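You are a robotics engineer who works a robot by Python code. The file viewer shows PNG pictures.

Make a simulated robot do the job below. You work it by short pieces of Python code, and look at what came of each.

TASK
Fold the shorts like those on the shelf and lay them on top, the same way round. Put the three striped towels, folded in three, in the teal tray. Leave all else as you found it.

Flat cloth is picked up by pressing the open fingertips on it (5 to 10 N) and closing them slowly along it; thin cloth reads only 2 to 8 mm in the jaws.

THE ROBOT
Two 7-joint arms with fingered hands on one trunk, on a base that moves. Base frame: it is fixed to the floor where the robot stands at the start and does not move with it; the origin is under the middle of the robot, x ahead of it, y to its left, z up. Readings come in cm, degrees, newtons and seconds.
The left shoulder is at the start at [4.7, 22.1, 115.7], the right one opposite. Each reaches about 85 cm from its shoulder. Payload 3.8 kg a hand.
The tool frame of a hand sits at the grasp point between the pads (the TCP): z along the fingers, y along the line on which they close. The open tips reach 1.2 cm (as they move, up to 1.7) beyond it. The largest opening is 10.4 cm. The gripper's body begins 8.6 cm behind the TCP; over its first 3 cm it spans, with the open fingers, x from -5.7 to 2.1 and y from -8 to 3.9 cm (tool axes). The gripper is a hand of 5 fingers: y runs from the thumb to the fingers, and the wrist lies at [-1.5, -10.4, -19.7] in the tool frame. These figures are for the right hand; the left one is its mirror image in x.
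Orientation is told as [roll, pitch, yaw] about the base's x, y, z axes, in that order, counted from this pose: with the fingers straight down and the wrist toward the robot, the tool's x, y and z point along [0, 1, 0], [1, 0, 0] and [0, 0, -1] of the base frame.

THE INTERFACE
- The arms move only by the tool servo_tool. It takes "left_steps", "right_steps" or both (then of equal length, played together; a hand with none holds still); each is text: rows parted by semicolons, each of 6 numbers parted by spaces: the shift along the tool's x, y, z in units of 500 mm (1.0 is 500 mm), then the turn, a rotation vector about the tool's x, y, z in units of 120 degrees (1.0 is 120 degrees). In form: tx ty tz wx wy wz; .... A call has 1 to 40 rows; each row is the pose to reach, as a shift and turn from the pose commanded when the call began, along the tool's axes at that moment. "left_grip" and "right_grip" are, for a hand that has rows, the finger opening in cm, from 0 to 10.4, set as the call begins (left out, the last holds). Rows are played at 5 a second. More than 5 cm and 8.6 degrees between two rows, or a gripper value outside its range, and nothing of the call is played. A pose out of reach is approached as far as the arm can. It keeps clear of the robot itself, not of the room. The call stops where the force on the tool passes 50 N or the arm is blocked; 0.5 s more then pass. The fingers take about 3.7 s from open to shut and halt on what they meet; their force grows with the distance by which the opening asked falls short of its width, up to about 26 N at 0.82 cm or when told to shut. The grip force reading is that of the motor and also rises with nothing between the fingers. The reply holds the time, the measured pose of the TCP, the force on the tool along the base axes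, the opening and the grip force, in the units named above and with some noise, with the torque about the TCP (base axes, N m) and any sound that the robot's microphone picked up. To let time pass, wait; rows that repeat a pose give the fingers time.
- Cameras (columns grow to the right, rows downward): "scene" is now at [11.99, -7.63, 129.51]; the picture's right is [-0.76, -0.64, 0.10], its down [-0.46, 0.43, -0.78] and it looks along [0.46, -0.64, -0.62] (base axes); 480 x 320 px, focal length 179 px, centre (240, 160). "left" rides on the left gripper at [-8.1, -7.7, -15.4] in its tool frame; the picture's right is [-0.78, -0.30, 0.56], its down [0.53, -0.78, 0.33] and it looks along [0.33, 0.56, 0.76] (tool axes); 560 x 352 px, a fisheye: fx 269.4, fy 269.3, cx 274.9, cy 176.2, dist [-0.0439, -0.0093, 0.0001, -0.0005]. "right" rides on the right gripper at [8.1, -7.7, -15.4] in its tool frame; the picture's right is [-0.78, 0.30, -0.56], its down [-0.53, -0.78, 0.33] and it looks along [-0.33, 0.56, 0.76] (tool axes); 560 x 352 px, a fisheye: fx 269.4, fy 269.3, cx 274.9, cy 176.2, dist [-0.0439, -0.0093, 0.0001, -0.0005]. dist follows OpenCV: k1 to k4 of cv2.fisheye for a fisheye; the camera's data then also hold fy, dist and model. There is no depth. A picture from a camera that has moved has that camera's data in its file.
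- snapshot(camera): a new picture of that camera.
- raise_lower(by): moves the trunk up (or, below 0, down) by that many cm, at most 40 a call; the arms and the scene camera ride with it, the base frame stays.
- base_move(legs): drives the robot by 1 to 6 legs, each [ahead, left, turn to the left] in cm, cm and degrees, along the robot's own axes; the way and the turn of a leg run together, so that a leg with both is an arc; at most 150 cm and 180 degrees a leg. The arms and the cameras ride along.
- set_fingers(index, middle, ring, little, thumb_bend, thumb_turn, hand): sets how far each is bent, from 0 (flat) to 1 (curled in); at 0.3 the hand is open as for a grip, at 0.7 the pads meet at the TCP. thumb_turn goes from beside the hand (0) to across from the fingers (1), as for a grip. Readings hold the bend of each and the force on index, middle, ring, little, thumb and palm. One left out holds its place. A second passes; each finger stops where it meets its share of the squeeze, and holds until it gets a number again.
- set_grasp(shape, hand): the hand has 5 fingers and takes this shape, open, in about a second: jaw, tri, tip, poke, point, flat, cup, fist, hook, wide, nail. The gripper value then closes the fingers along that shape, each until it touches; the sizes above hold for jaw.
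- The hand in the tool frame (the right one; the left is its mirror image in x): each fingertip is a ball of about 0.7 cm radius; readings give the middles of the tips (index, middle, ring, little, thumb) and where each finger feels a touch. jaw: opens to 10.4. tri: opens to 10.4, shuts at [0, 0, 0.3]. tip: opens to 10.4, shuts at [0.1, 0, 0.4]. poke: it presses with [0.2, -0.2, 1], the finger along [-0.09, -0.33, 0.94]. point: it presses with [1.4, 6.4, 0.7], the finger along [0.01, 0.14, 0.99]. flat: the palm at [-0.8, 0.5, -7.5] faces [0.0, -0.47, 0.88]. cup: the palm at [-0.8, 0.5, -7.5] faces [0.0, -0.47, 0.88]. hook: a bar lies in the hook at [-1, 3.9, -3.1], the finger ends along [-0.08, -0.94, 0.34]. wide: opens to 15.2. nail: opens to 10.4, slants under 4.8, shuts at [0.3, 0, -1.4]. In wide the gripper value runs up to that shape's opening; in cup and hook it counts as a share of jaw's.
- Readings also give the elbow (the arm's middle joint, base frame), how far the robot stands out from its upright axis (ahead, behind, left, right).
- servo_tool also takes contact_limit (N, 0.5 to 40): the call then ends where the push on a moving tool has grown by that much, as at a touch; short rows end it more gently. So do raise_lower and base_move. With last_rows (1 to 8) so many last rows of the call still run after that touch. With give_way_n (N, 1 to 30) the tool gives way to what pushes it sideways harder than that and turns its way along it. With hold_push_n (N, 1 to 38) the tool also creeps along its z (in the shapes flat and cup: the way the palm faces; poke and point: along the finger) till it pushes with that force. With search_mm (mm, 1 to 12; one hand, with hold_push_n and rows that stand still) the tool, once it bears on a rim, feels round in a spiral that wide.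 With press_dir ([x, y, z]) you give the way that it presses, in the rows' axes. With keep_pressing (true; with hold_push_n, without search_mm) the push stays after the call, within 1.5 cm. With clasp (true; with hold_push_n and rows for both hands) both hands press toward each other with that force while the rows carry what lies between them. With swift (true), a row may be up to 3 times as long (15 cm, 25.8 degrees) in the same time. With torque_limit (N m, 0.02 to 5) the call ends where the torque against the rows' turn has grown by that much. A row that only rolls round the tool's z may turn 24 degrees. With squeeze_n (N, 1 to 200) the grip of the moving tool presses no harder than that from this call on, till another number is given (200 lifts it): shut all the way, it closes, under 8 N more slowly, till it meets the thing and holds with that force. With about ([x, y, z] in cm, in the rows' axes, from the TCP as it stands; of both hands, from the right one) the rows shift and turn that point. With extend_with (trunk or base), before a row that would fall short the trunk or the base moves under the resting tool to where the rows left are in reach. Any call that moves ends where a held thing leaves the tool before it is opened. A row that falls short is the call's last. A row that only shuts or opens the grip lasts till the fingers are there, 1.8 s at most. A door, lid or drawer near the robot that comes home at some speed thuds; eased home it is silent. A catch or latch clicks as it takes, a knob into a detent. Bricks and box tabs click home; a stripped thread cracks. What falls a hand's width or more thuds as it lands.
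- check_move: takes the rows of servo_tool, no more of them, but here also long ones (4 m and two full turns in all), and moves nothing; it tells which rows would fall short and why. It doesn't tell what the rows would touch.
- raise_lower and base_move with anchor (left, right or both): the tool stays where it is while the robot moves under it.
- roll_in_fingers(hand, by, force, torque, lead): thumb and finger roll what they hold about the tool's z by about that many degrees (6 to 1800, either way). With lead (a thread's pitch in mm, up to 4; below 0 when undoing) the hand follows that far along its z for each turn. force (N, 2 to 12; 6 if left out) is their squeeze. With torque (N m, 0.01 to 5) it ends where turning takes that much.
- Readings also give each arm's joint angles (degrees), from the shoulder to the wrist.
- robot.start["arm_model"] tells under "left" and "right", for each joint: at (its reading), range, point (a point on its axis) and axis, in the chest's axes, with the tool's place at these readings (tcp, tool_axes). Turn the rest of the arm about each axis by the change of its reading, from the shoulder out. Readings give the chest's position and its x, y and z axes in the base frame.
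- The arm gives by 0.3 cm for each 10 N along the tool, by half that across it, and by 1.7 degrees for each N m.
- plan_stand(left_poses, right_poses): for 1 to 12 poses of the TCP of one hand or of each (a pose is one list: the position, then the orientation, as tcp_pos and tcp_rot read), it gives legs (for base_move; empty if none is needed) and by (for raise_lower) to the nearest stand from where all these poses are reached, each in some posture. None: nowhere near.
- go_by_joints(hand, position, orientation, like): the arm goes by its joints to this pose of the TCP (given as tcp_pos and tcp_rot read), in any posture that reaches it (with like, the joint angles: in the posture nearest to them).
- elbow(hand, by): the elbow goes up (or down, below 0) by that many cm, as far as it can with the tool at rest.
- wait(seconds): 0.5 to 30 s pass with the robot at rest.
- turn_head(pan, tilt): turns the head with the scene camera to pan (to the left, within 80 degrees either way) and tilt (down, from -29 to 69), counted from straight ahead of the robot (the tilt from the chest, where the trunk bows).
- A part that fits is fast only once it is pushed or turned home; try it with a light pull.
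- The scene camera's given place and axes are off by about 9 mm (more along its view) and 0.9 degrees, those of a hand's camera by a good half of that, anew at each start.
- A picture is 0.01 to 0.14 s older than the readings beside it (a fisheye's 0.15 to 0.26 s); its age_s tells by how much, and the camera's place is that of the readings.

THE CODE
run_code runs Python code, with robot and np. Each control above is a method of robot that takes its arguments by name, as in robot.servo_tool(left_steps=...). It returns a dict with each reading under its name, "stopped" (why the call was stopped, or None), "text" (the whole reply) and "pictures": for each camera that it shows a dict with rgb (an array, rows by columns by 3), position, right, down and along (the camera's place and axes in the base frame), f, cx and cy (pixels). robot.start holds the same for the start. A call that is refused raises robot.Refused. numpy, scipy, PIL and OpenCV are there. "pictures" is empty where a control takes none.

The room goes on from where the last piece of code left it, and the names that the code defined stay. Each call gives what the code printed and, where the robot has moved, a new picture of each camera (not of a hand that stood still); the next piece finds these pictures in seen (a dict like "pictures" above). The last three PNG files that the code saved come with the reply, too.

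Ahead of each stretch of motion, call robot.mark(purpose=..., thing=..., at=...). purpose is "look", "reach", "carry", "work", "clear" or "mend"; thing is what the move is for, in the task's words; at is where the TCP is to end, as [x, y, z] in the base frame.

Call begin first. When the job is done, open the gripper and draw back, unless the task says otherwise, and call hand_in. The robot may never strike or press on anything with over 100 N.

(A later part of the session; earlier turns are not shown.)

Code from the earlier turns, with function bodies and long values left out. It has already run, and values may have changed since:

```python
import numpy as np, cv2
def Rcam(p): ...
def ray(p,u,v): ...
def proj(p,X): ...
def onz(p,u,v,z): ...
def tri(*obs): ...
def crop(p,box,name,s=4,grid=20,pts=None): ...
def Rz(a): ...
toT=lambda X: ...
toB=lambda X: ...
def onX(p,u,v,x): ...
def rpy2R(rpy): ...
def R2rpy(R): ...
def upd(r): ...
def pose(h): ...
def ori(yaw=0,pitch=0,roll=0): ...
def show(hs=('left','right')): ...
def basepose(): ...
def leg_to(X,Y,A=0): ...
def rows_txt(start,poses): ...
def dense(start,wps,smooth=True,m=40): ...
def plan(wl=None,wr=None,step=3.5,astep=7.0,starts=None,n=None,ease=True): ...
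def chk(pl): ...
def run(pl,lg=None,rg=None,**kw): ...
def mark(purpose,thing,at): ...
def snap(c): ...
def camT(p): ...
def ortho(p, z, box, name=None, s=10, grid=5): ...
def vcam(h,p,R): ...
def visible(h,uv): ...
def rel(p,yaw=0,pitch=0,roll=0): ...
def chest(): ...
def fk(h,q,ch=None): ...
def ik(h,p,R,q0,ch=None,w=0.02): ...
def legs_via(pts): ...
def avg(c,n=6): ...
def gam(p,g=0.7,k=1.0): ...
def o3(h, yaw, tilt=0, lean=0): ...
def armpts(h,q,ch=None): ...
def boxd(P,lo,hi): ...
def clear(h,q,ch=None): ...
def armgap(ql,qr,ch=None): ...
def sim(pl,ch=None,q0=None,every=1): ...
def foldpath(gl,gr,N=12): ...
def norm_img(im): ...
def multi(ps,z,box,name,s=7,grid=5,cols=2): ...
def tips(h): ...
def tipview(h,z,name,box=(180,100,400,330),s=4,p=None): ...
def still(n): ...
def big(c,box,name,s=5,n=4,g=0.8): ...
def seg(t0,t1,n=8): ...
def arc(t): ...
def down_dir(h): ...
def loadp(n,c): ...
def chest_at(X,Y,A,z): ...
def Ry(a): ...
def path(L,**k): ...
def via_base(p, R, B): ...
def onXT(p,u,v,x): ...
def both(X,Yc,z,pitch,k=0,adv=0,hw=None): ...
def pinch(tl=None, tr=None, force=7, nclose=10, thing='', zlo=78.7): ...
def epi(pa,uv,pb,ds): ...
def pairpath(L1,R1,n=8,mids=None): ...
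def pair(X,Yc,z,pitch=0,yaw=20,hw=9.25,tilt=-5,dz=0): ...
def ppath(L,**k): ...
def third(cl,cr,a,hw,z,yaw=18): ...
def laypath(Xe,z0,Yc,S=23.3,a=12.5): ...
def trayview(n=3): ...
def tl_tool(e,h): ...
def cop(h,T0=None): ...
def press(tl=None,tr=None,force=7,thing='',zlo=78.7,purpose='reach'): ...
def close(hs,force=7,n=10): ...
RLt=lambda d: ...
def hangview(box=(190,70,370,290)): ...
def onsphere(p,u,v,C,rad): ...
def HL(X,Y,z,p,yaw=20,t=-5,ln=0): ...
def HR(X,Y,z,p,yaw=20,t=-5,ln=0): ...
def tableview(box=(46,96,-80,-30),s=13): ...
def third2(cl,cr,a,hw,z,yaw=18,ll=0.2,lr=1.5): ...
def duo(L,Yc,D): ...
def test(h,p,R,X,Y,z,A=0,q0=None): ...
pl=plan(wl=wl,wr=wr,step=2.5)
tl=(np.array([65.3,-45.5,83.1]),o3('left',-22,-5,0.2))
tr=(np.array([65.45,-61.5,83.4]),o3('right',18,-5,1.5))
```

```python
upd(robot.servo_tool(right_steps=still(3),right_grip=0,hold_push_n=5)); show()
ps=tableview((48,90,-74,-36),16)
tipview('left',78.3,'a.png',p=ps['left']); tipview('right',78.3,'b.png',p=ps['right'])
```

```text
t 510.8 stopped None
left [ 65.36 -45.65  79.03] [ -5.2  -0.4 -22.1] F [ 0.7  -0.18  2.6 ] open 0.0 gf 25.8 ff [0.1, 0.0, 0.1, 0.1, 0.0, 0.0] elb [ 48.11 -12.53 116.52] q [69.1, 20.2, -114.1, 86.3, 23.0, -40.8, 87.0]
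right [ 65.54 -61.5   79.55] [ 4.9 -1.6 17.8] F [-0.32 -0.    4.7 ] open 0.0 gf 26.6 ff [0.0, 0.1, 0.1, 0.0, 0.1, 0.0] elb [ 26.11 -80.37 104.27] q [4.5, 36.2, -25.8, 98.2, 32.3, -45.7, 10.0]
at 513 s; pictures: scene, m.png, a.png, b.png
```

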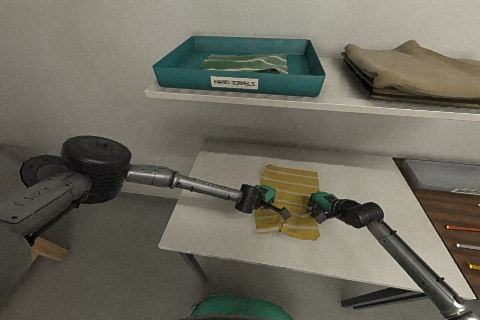

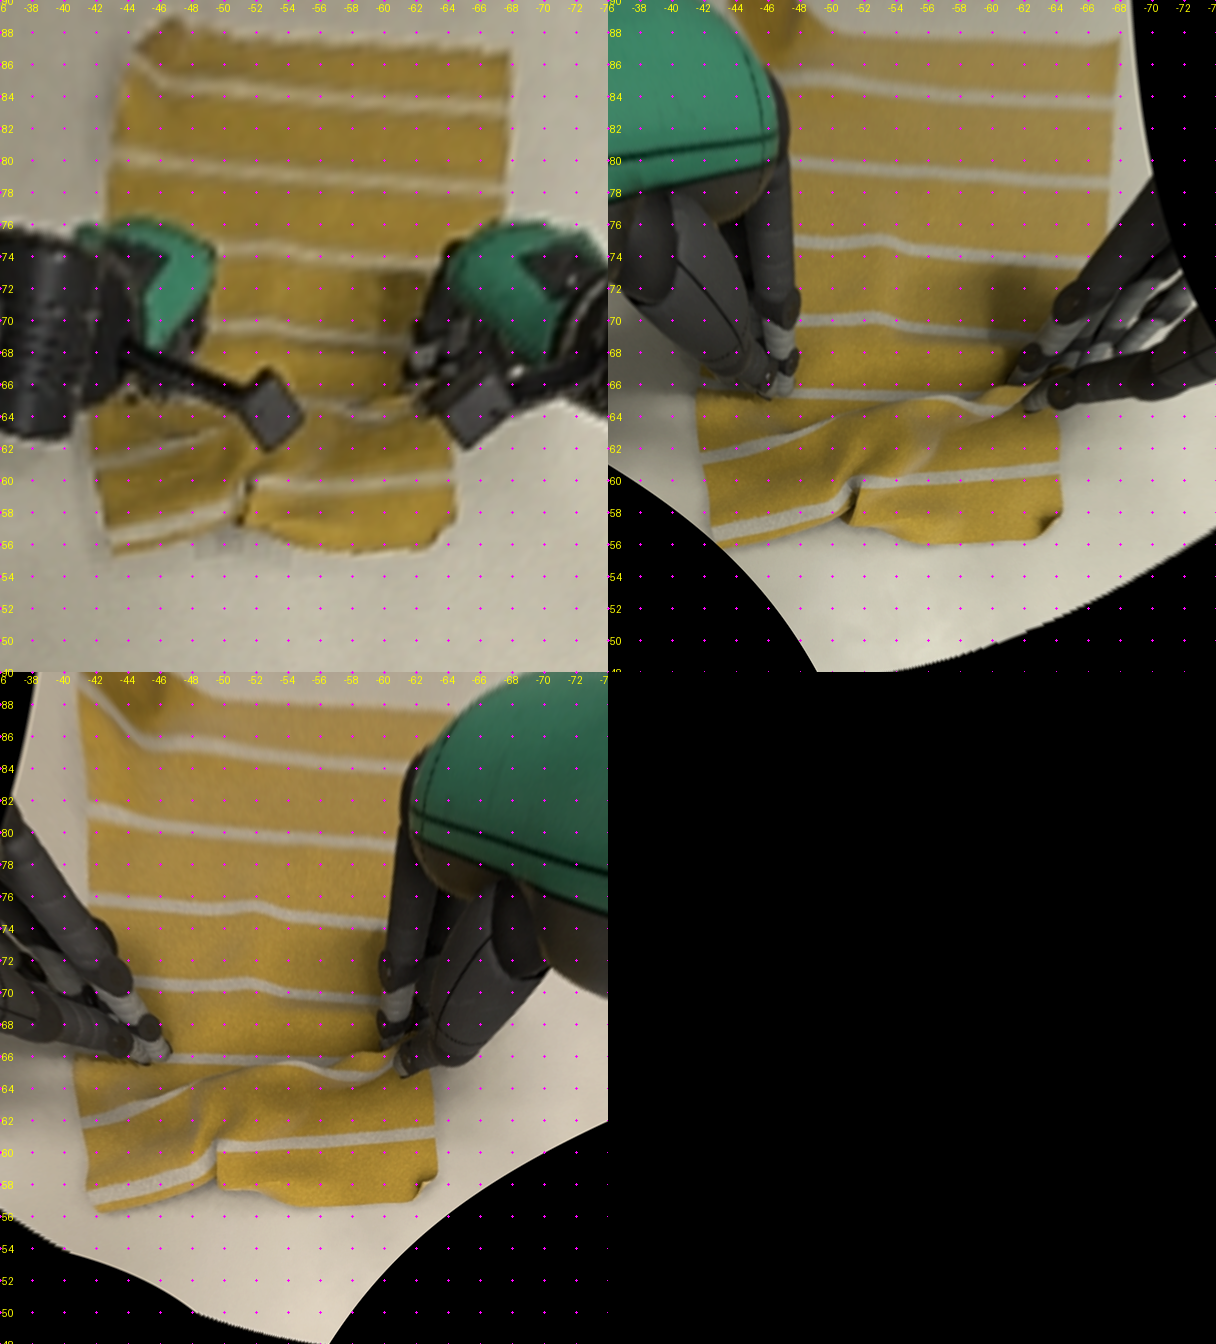

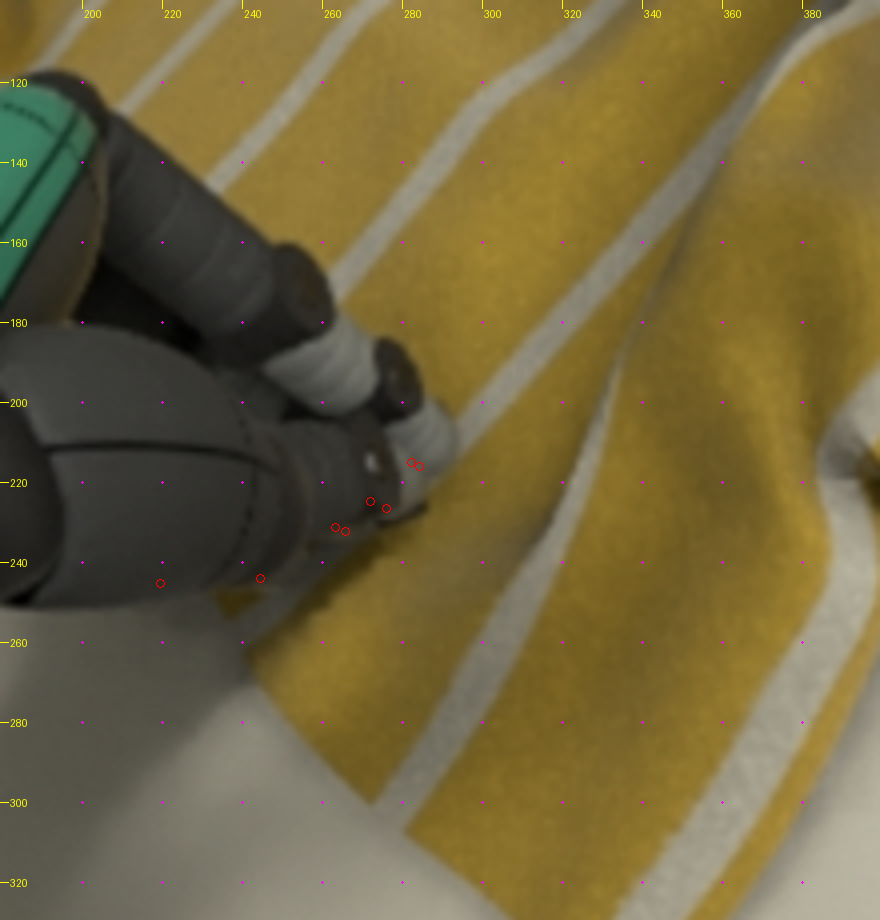

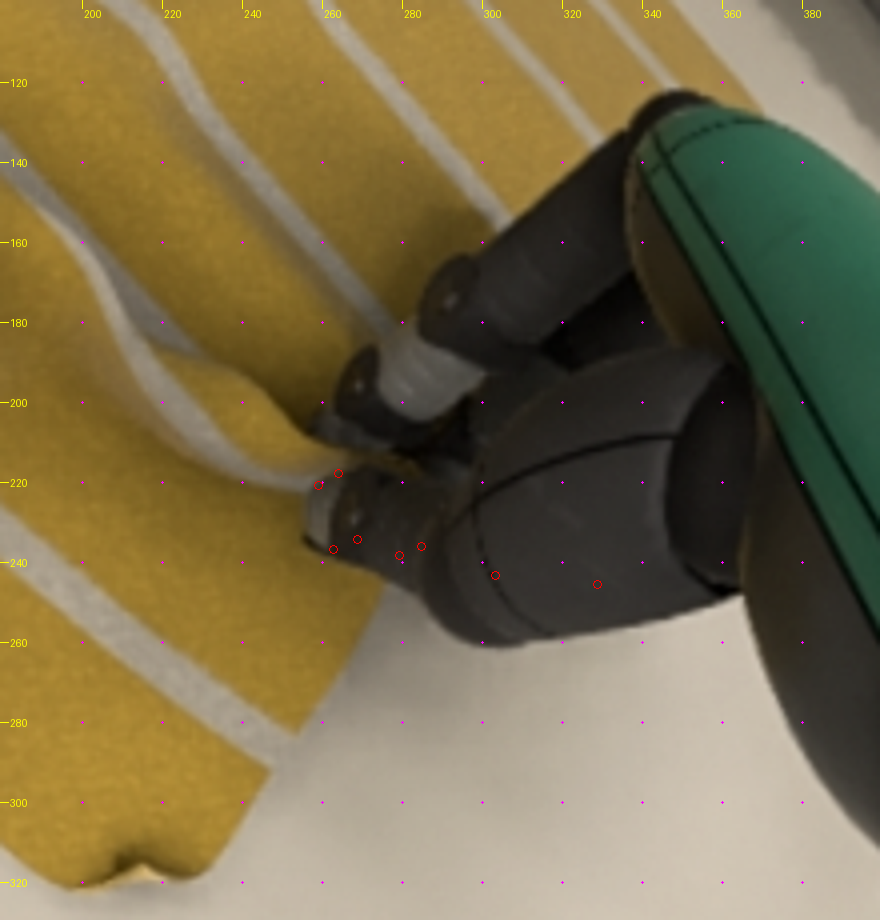

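```python
pL,RL=pose('left')
tl=(np.array([63.9,-45.1,81.6]),o3('left',-20,-5,0.0))
mark('mend','yellow striped towel, left pinch',tl[0])
run(plan(wl=[(pL+[0,0,1.5],RL),(pL+[-0.3,0.1,2.6],RL),tl],n=8),lg=4.6); show()
ps=tableview((48,90,-74,-36),16)
tipview('left',78.3,'a.png',p=ps['left'])
```

```text
t 516.5 stopped None
left [ 64.  -45.1  81.4] [ -4.9   0.2 -20.1] F [ 0.5   0.38 -0.6 ] open 4.51 gf 0.0 ff [0.0, 0.0, 0.0, 0.0, 0.0, 0.2] elb [ 48.08 -10.93 117.4 ] q [70.6, 23.3, -112.7, 93.7, 23.7, -46.6, 87.8]
right [ 65.56 -61.5   79.55] [ 4.9 -1.6 17.8] F [-0.73 -0.04  5.3 ] open 0.0 gf 26.3 ff [0.0, 0.0, 0.1, 0.1, 0.0, 0.0] elb [ 26.11 -80.37 104.27] q [4.5, 36.2, -25.8, 98.2, 32.3, -45.8, 10.0]
at 516 s; pictures: scene, left, _t.png, m.png, a.png
```

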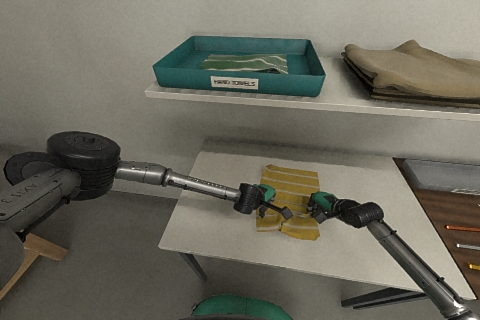

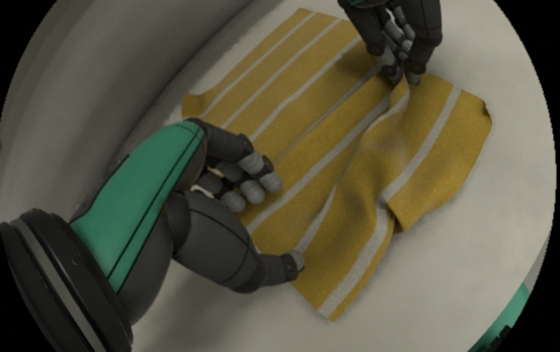

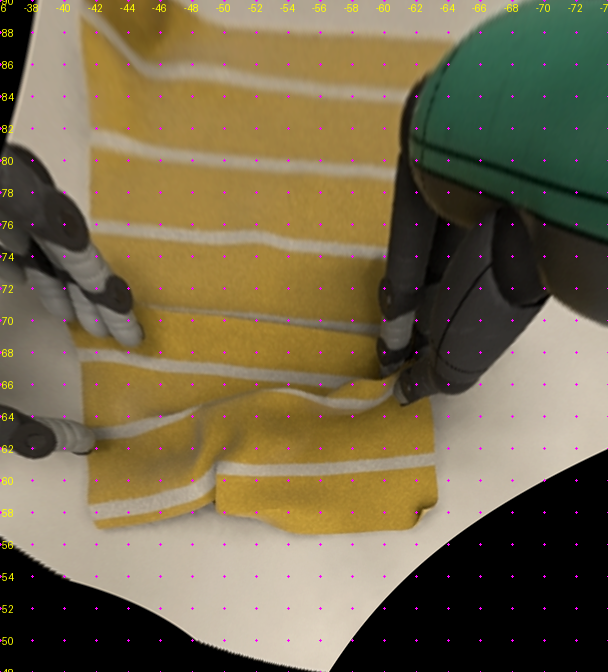

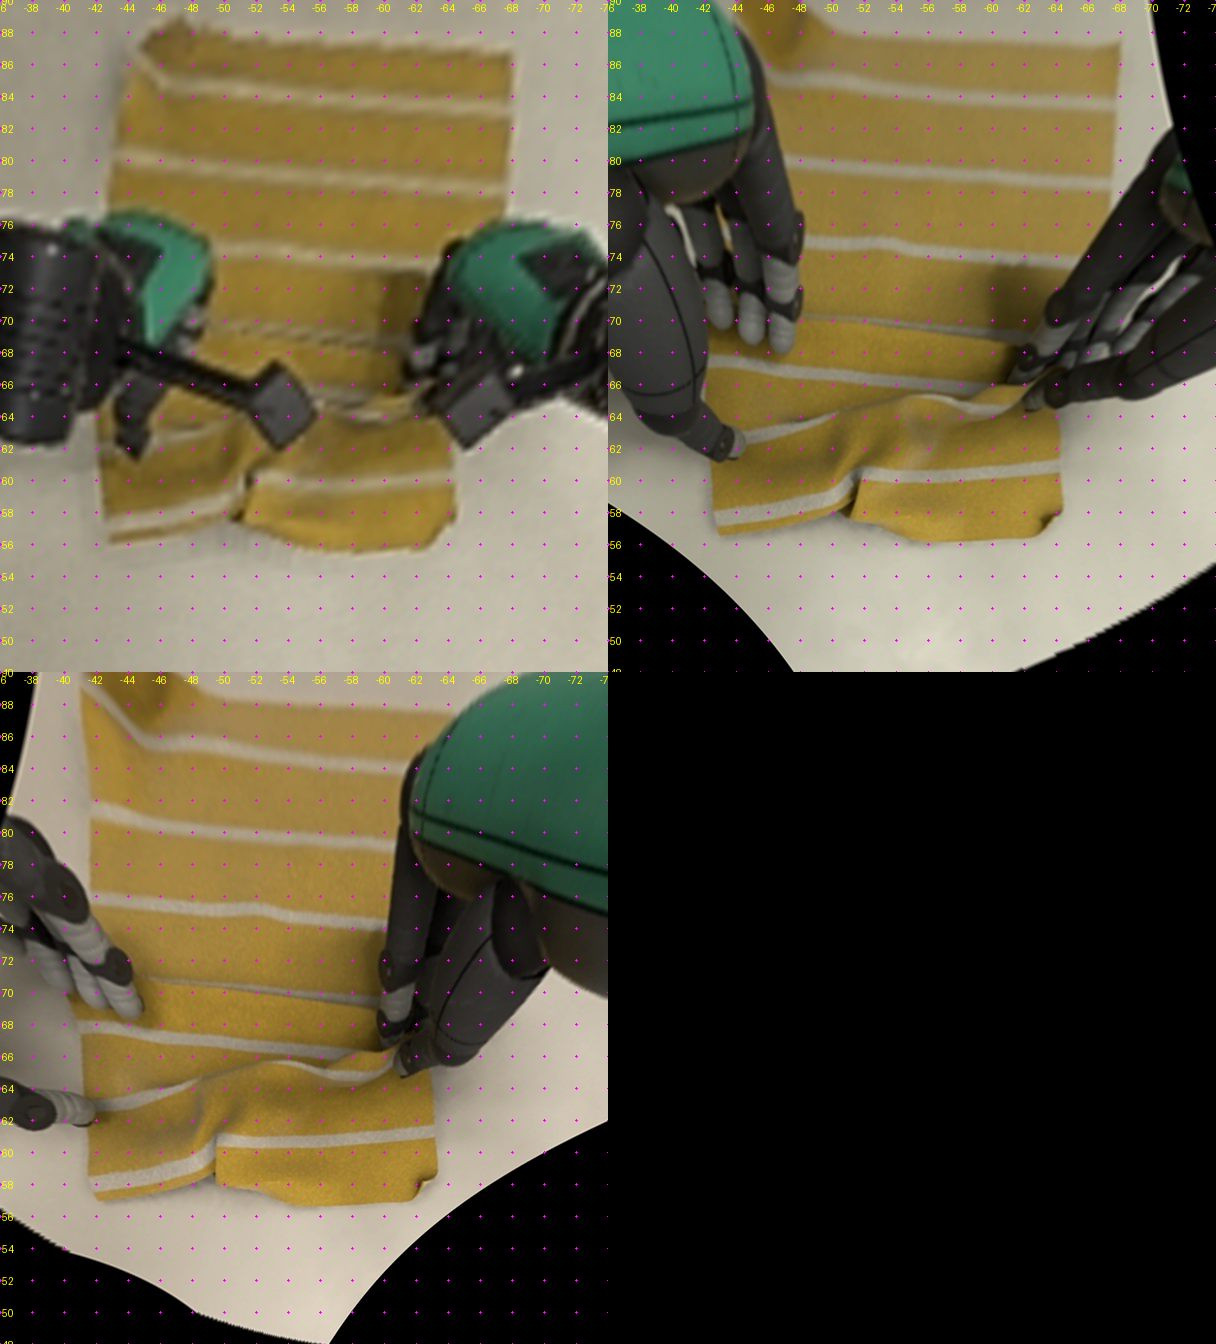

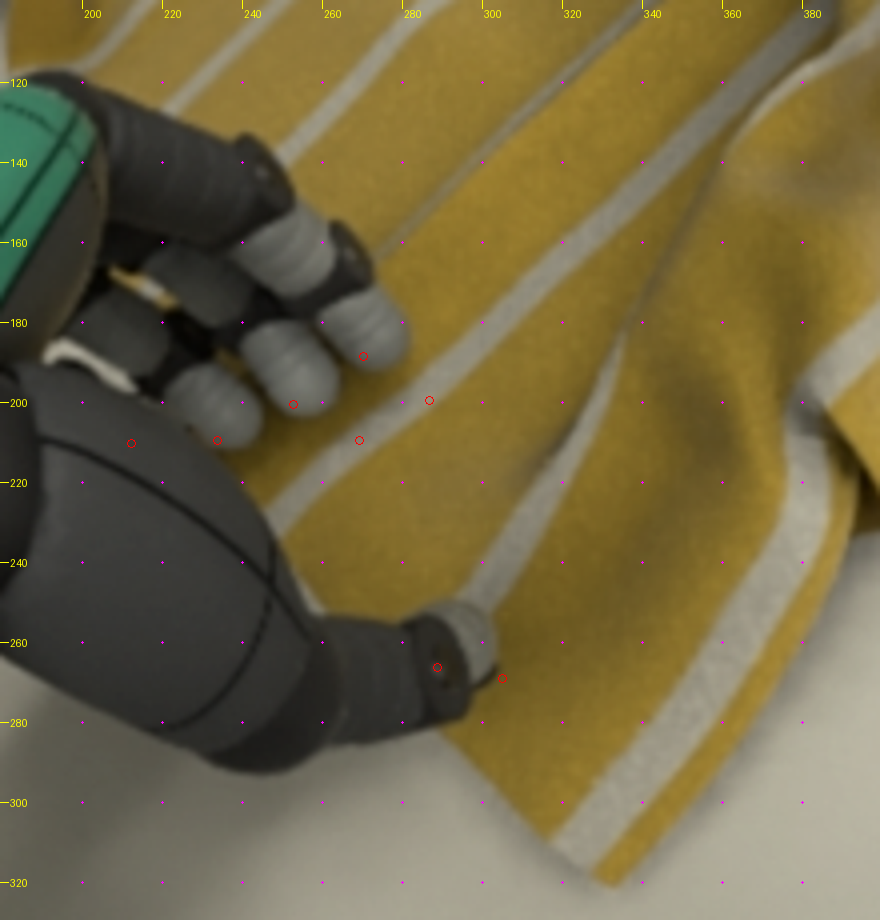

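```python
tl=(np.array([65.0,-45.5,81.2]),o3('left',-20,-5,0.0))
T0=press(tl=tl,thing='yellow striped towel, left pinch',purpose='mend')
tipview('left',78.3,'a.png',p=avg('left',3))
upd(robot.wait(seconds=0.5)); show(('left',))
```

```text
t 519.4 stopped None
left [ 65.02 -45.54  79.09] [ -4.7  -0.2 -20. ] F [-0.7  0.5  7.4] open 4.61 gf 0.1 ff [0.1, 0.2, 0.0, 0.0, 0.0, 0.0] elb [ 47.96 -12.46 116.18] q [68.2, 20.3, -113.1, 87.2, 22.2, -43.7, 88.2]
left cop [-0.5  0.6 -7.4] raw [-0.4 -0.4 -7.4]
t 519.9 stopped None
left [ 65.01 -45.57  79.09] [ -4.7  -0.3 -20.1] F [-0.77  0.69  7.3 ] open 4.61 gf 0.0 ff [0.0, 0.0, 0.0, 0.0, 0.1, 0.0] elb [ 47.95 -12.46 116.1 ] q [68.2, 20.3, -113.1, 87.3, 22.0, -43.7, 88.2]
at 520 s; pictures: scene, left, a.png
```

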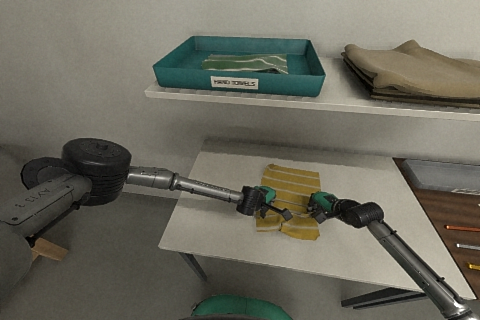

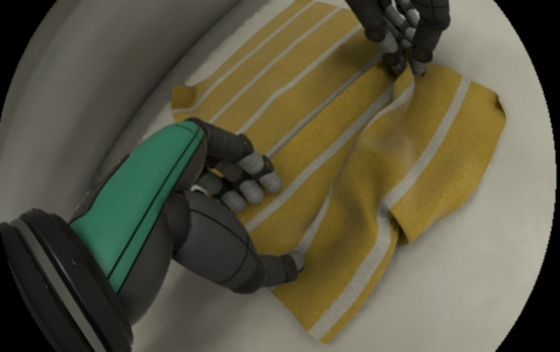

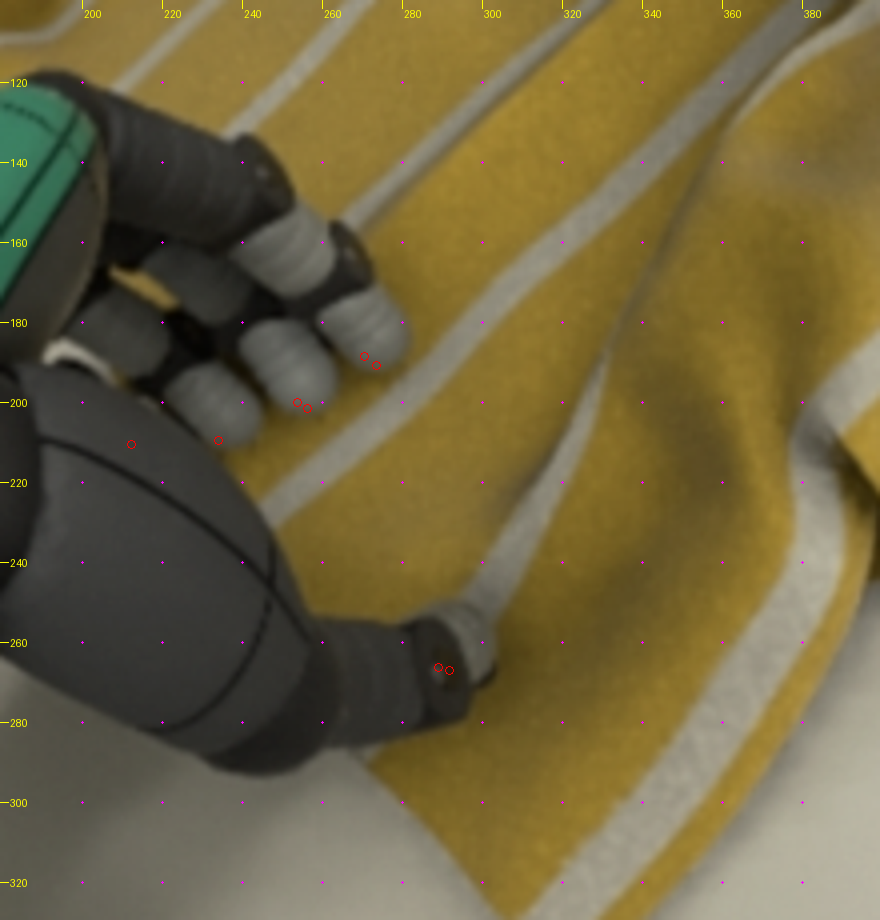

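```python
close(('left',),7,10); show(('right',))
ps=tableview((48,90,-74,-36),16)
tipview('left',78.3,'a.png',p=ps['left'])
```

```text
t 524.1 stopped None
left [ 64.99 -45.65  79.12] [ -4.7  -0.5 -20.1] F [-0.73 -0.04  8.8 ] open 0.0 gf 25.7 ff [0.1, 0.0, 0.0, 0.0, 0.0, 0.0] elb [ 47.93 -12.37 116.12] q [68.0, 20.3, -113.0, 87.3, 21.8, -43.7, 88.3]
t 524.1 stopped None
right [ 65.49 -61.47  79.58] [ 4.9 -1.6 17.8] F [0.15 0.79 1.5 ] open 0.0 gf 26.5 ff [0.0, 0.0, 0.1, 0.0, 0.0, 0.0] elb [ 26.11 -80.37 104.27] q [4.5, 36.2, -25.8, 98.3, 32.4, -45.9, 10.0]
at 524 s; pictures: scene, left, _t.png, m.png, a.png
```

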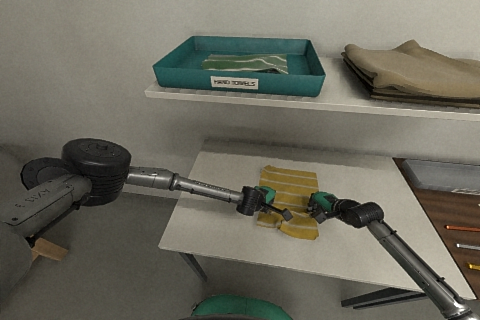

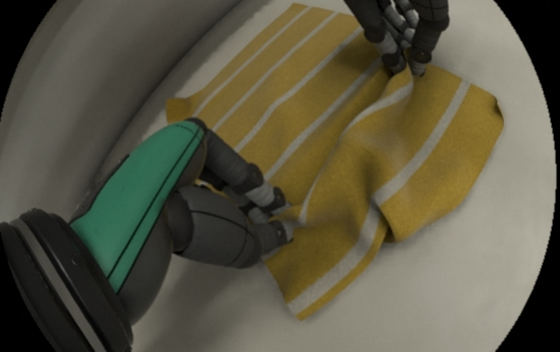

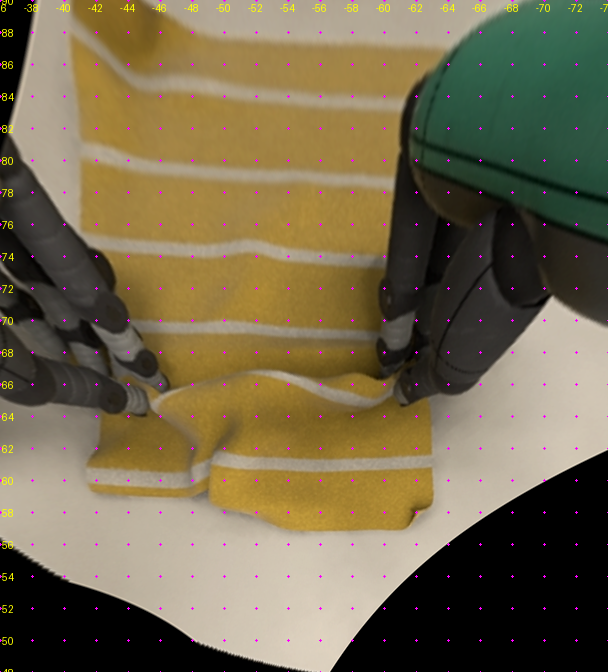

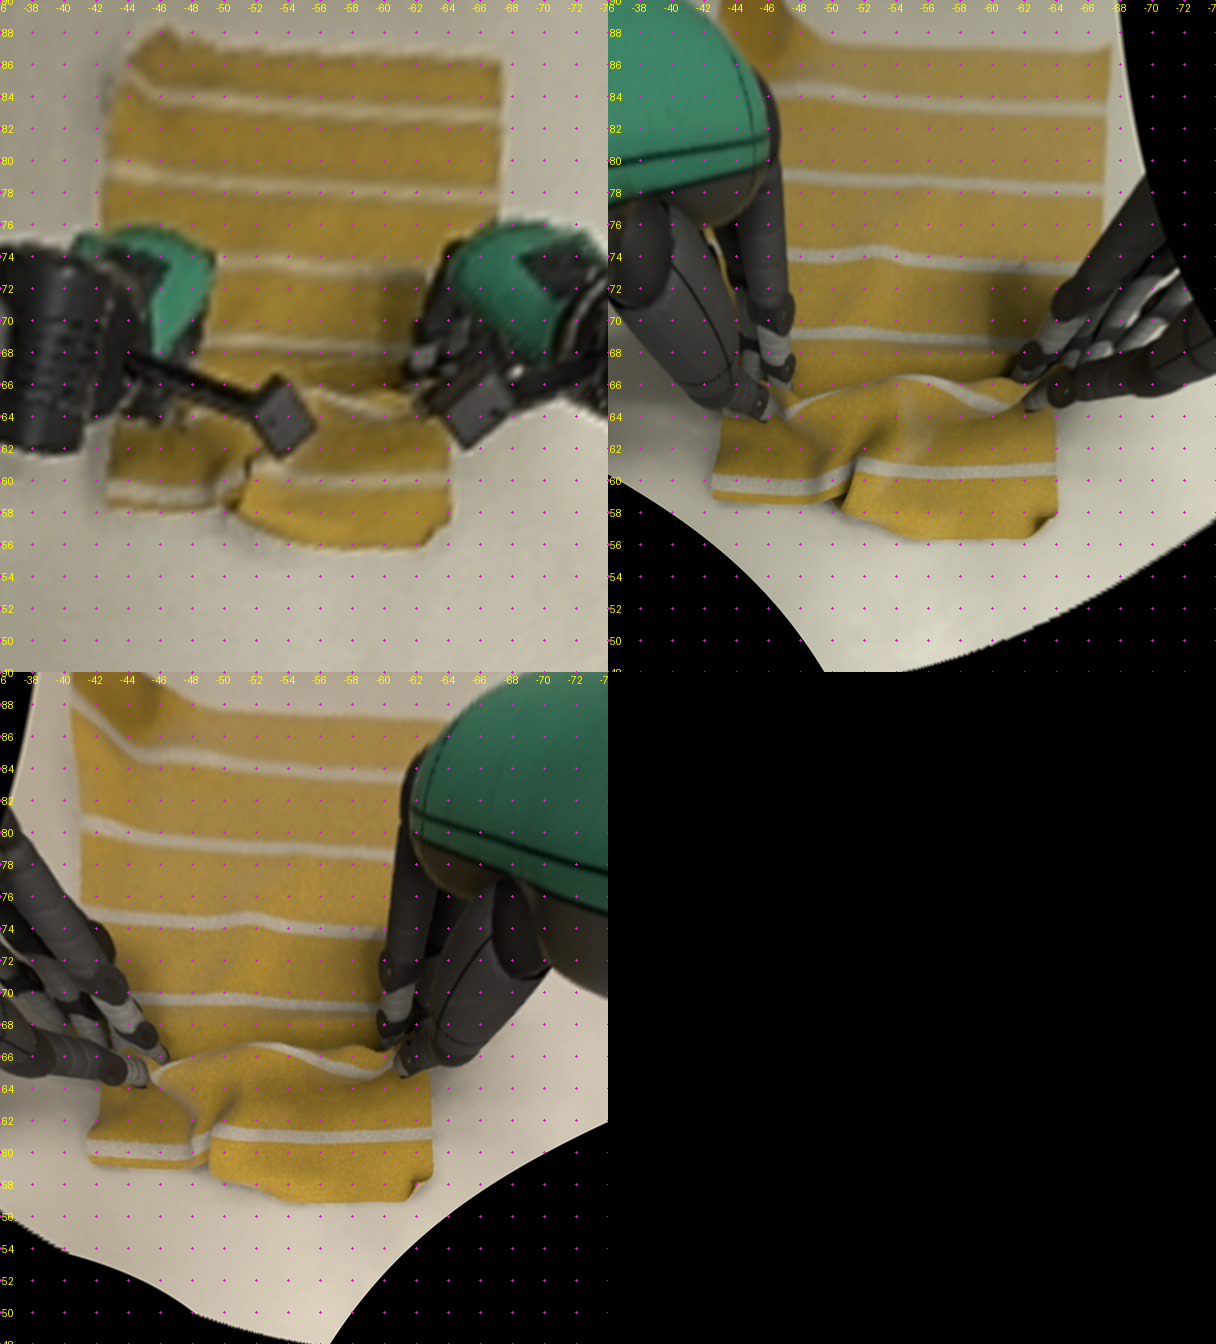

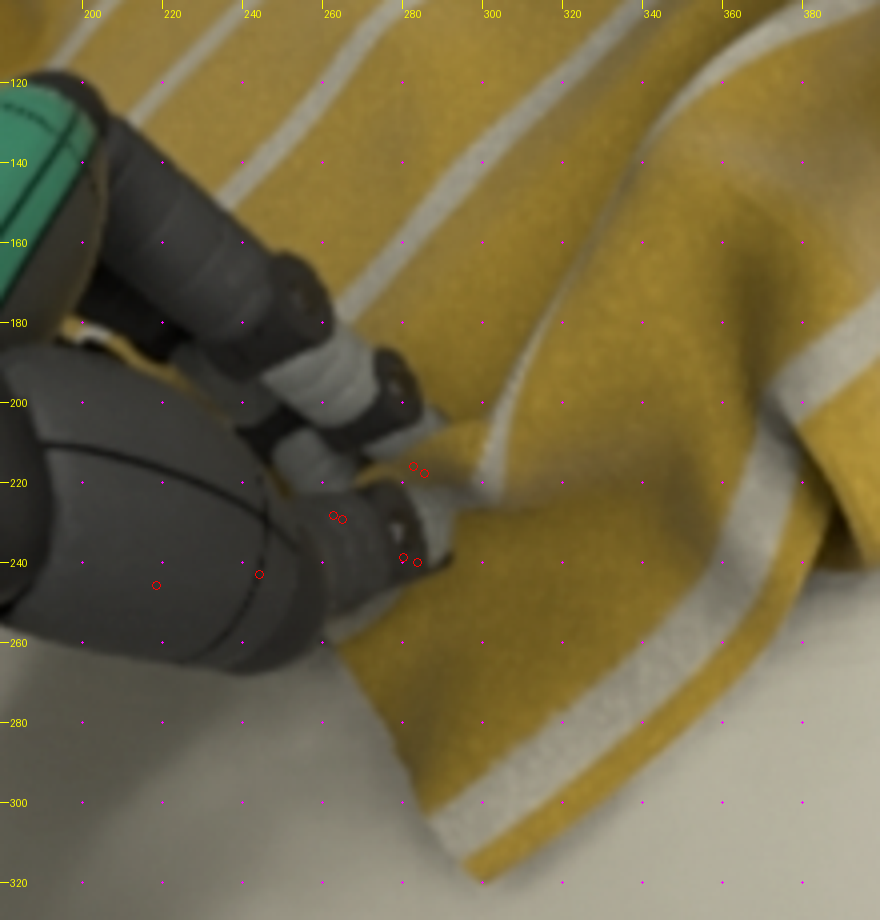

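```python
HWt=8.4
wl,wr=ppath([(65.3,-53,85,0,19)],hw=8.2)
a,b=ppath([(63,-49,99,-3,20),(61.5,-43,111,-8,20),(61.3,-39,126,-20,20),(62,-36,141,-30,20),(65,-35,151.5,-33,20),(74,-34,152,-35,20)],hw=HWt)
wl+=a; wr+=b
pl=plan(wl=wl,wr=wr,step=3.0)
r=chk(pl); sim(pl,every=3)
```

```text
every row is in reach
left fingertips at the last pose, as now bent (base frame): [[62.1, -48.9, 151.1], [63.2, -47.6, 151.4], [63.8, -45.9, 151.7], [64.2, -44.5, 153.0], [61.6, -47.6, 150.6]]
right fingertips at the last pose, as now bent (base frame): [[56.8, -63.6, 151.8], [56.3, -65.5, 151.9], [56.2, -67.0, 152.4], [55.8, -68.4, 153.7], [55.8, -64.2, 151.4]]
0  | l [ 65 -45  81] e0.0 q[  70   21 -113   90   23  -45   88] el[ 48 -12 117] c[12.9  7.4 32.8] | r [ 65 -61  81] e0.0 q[  5  37 -25 100  33 -48  11] el[ 26 -81 105] c[16.9  7.8 32.5] gap 3.3
3  | l [ 65 -44  89] e0.0 q[  79   30 -111  105   31  -52   85] el[ 48  -8 122] c[11.5 15.9 33.3] | r [ 65 -60  89] e0.0 q[  7  41 -22 114  35 -61  15] el[ 27 -82 106] c[12.  16.2 33.3] gap 3.9
6  | l [ 63 -41  97] e0.0 q[  88   39 -108  119   38  -57   81] el[ 47  -4 126] c[ 8.6 24.2 34.7] | r [ 63 -58  98] e0.0 q[ 10  42 -20 126  36 -73  21] el[ 28 -83 107] c[ 8.4 24.5 34.7] gap 4.4
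9  | l [ 62 -37 105] e0.0 q[  97   50 -105  130   46  -60   76] el[ 43   0 130] c[ 4.4 32.  35.9] | r [ 62 -54 106] e0.0 q[ 21  38 -23 134  35 -86  27] el[ 32 -81 107] c[ 4.2 26.  35.9] gap 4.4
12  | l [ 61 -34 113] e0.0 q[ 106   60 -100  137   56  -63   68] el[ 39   4 132] c[ 3.4 39.8 36.9] | r [ 61 -51 114] e0.0 q[ 35  31 -27 137  35 -99  32] el[ 38 -78 108] c[ 3.3 25.4 36.9] gap 4.4
15  | l [ 61 -32 122] e0.0 q[115  66 -93 139  65 -66  61] el[ 36   5 134] c[ 4.9 47.9 37.4] | r [ 61 -48 122] e0.0 q[  49   24  -29  137   35 -108   35] el[ 44 -75 112] c[ 5.1 28.2 37.4] gap 4.4
18  | l [ 62 -30 130] e0.0 q[122  68 -86 136  74 -68  54] el[ 34   6 136] c[11.3 49.8 37.6] | r [ 62 -47 131] e0.0 q[  65   17  -30  131   35 -114   36] el[ 49 -71 118] c[11.6 34.  37.6] gap 4.4
21  | l [ 62 -28 139] e0.0 q[128  67 -80 128  81 -71  46] el[ 33   6 137] c[19.1 49.8 37.5] | r [ 62 -45 139] e0.0 q[  81   14  -31  122   38 -115   37] el[ 51 -70 126] c[13.2 41.5 37.5] gap 4.4
24  | l [ 64 -27 147] e0.0 q[133  60 -78 113  85 -74  38] el[ 35   4 140] c[26.8 49.8 35.7] | r [ 64 -44 148] e0.0 q[  94   10  -30  107   38 -112   32] el[ 51 -68 132] c[15.6 47.  35.7] gap 4.4
27  | l [ 70 -26 152] e0.0 q[132  53 -78  98  84 -71  29] el[ 37   1 142] c[30.5 49.8 30.1] | r [ 70 -43 152] e0.0 q[  99    7  -32   91   36 -103   25] el[ 51 -66 135] c[17.6 48.5 30.1] gap 4.4
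29  | l [ 74 -26 152] e0.0 q[130  49 -80  90  82 -67  25] el[ 39   0 142] c[30.7 49.8 25.7] | r [ 74 -42 152] e0.0 q[100   6 -33  83  34 -95  22] el[ 51 -66 135] c[17.7 48.6 25.7] gap 4.4
at 524 s; pictures: scene
```

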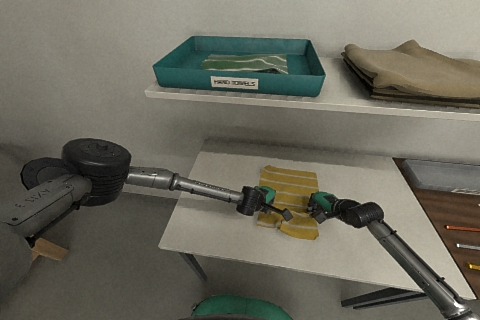

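```python
mark('carry','yellow striped towel',wr[-1][0])
run(pl); show()
upd(robot.turn_head(pan=8,tilt=18))
ps=hangview((150,40,340,240))
```

```text
t 531.0 stopped None
left [ 74.39 -25.3  151.33] [  8.  -32.5 -23.6] F [ 0.78 -1.64  0.3 ] open 0.0 gf 25.8 ff [0.0, 0.0, 0.0, 0.0, 0.0, 0.0] elb [ 38.68   0.42 141.9 ] q [130.0, 49.7, -80.8, 90.8, 82.6, -66.0, 24.8]
right [ 74.18 -42.4  152.05] [ -8.8 -32.6  24.1] F [0.4  1.62 0.1 ] open 0.0 gf 25.7 ff [0.0, 0.0, 0.0, 0.0, 0.0, 0.0] elb [ 49.1  -70.11 138.72] q [108.5, 15.9, -48.3, 82.8, 48.8, -87.5, 30.1]
at 534 s; pictures: scene, right, left, a.png, left_n.png, right_n.png
```

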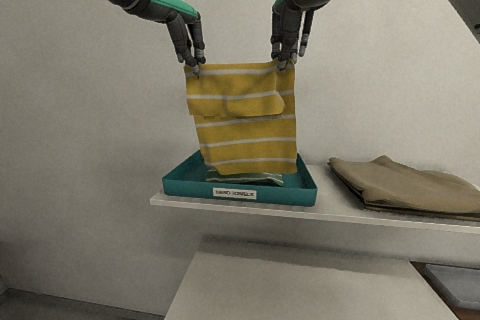

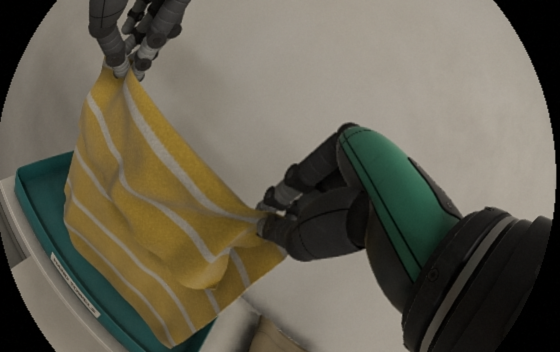

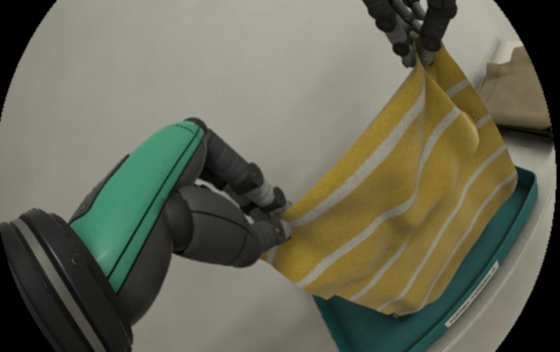

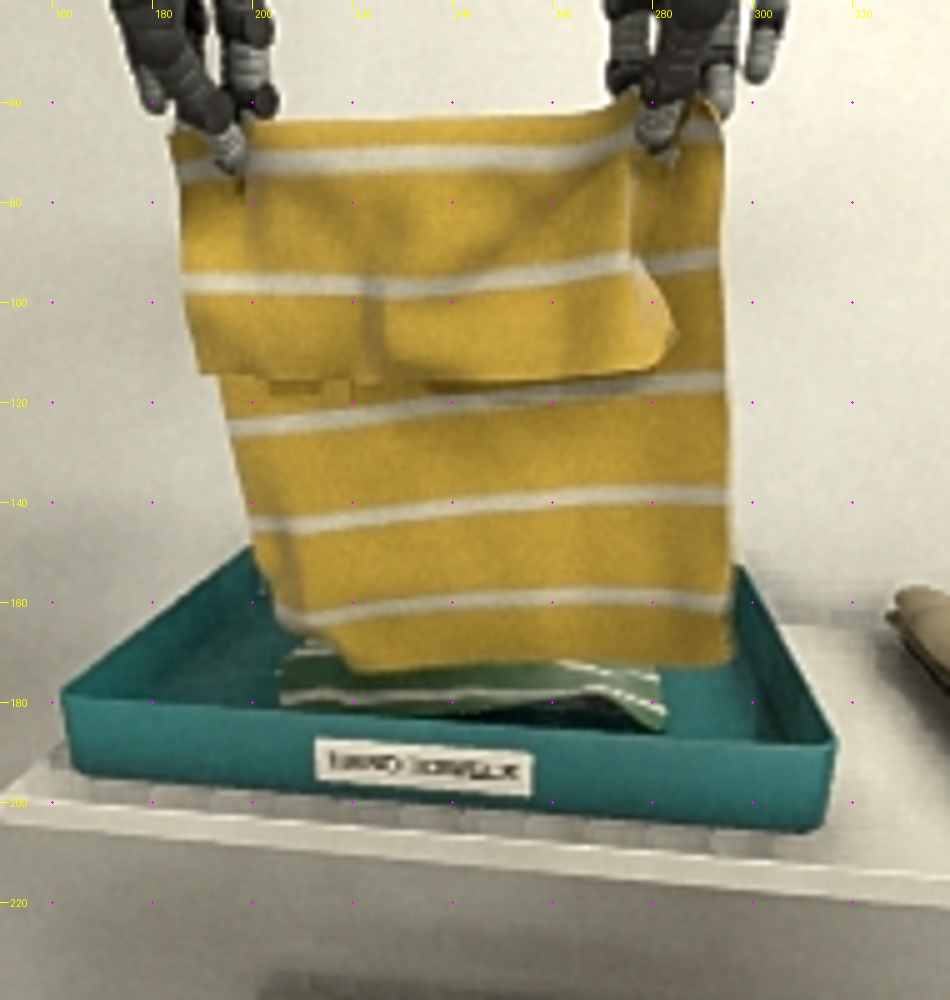

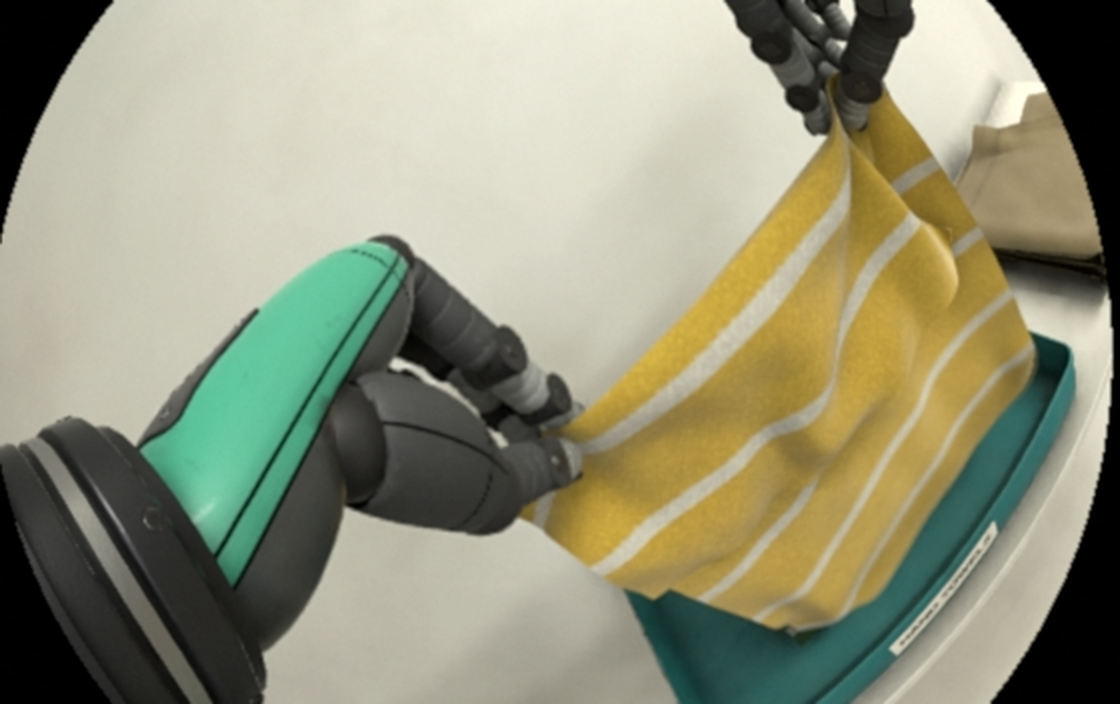

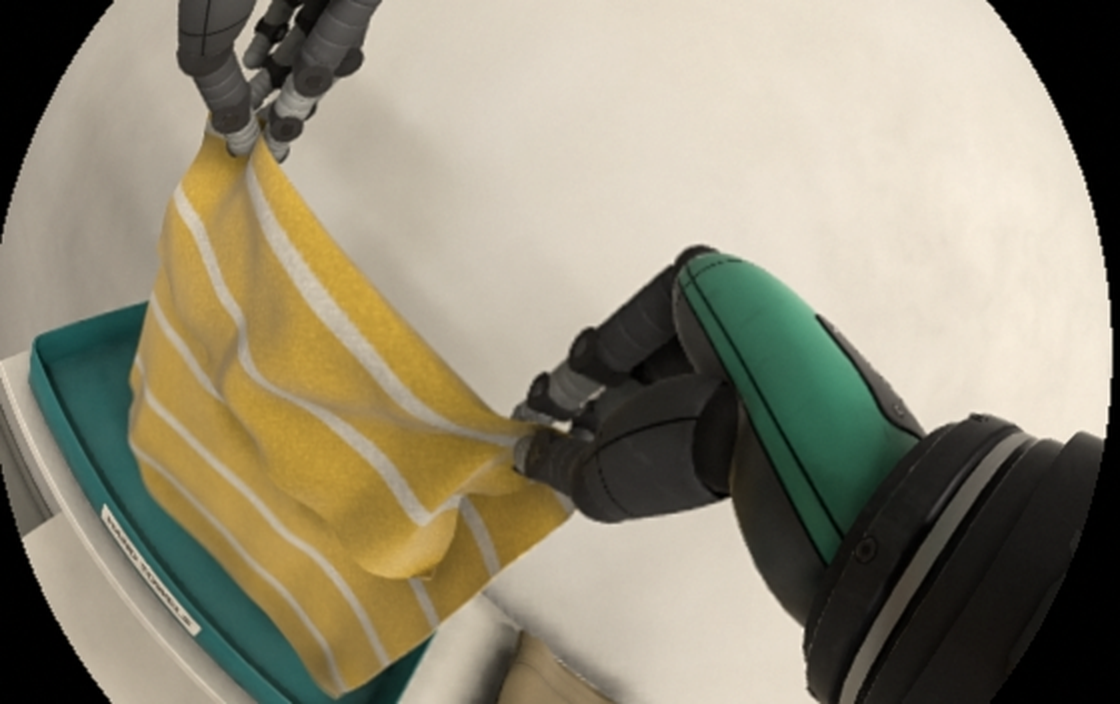

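```python
ps={c:avg(c,6) for c in ('scene','left','right')}
S,Lc,Rc=ps['scene'],ps['left'],ps['right']
crop(dict(S,rgb=norm_img(S['rgb'])),(175,50,310,195),'a.png',8,10)
crop(dict(Lc,rgb=norm_img(Lc['rgb'])),(250,20,550,340),'b.png',4,20)
crop(dict(Rc,rgb=norm_img(Rc['rgb'])),(50,50,310,352),'c.png',4,20)
```

```text
at 534 s; pictures: a.png, b.png, c.png
```

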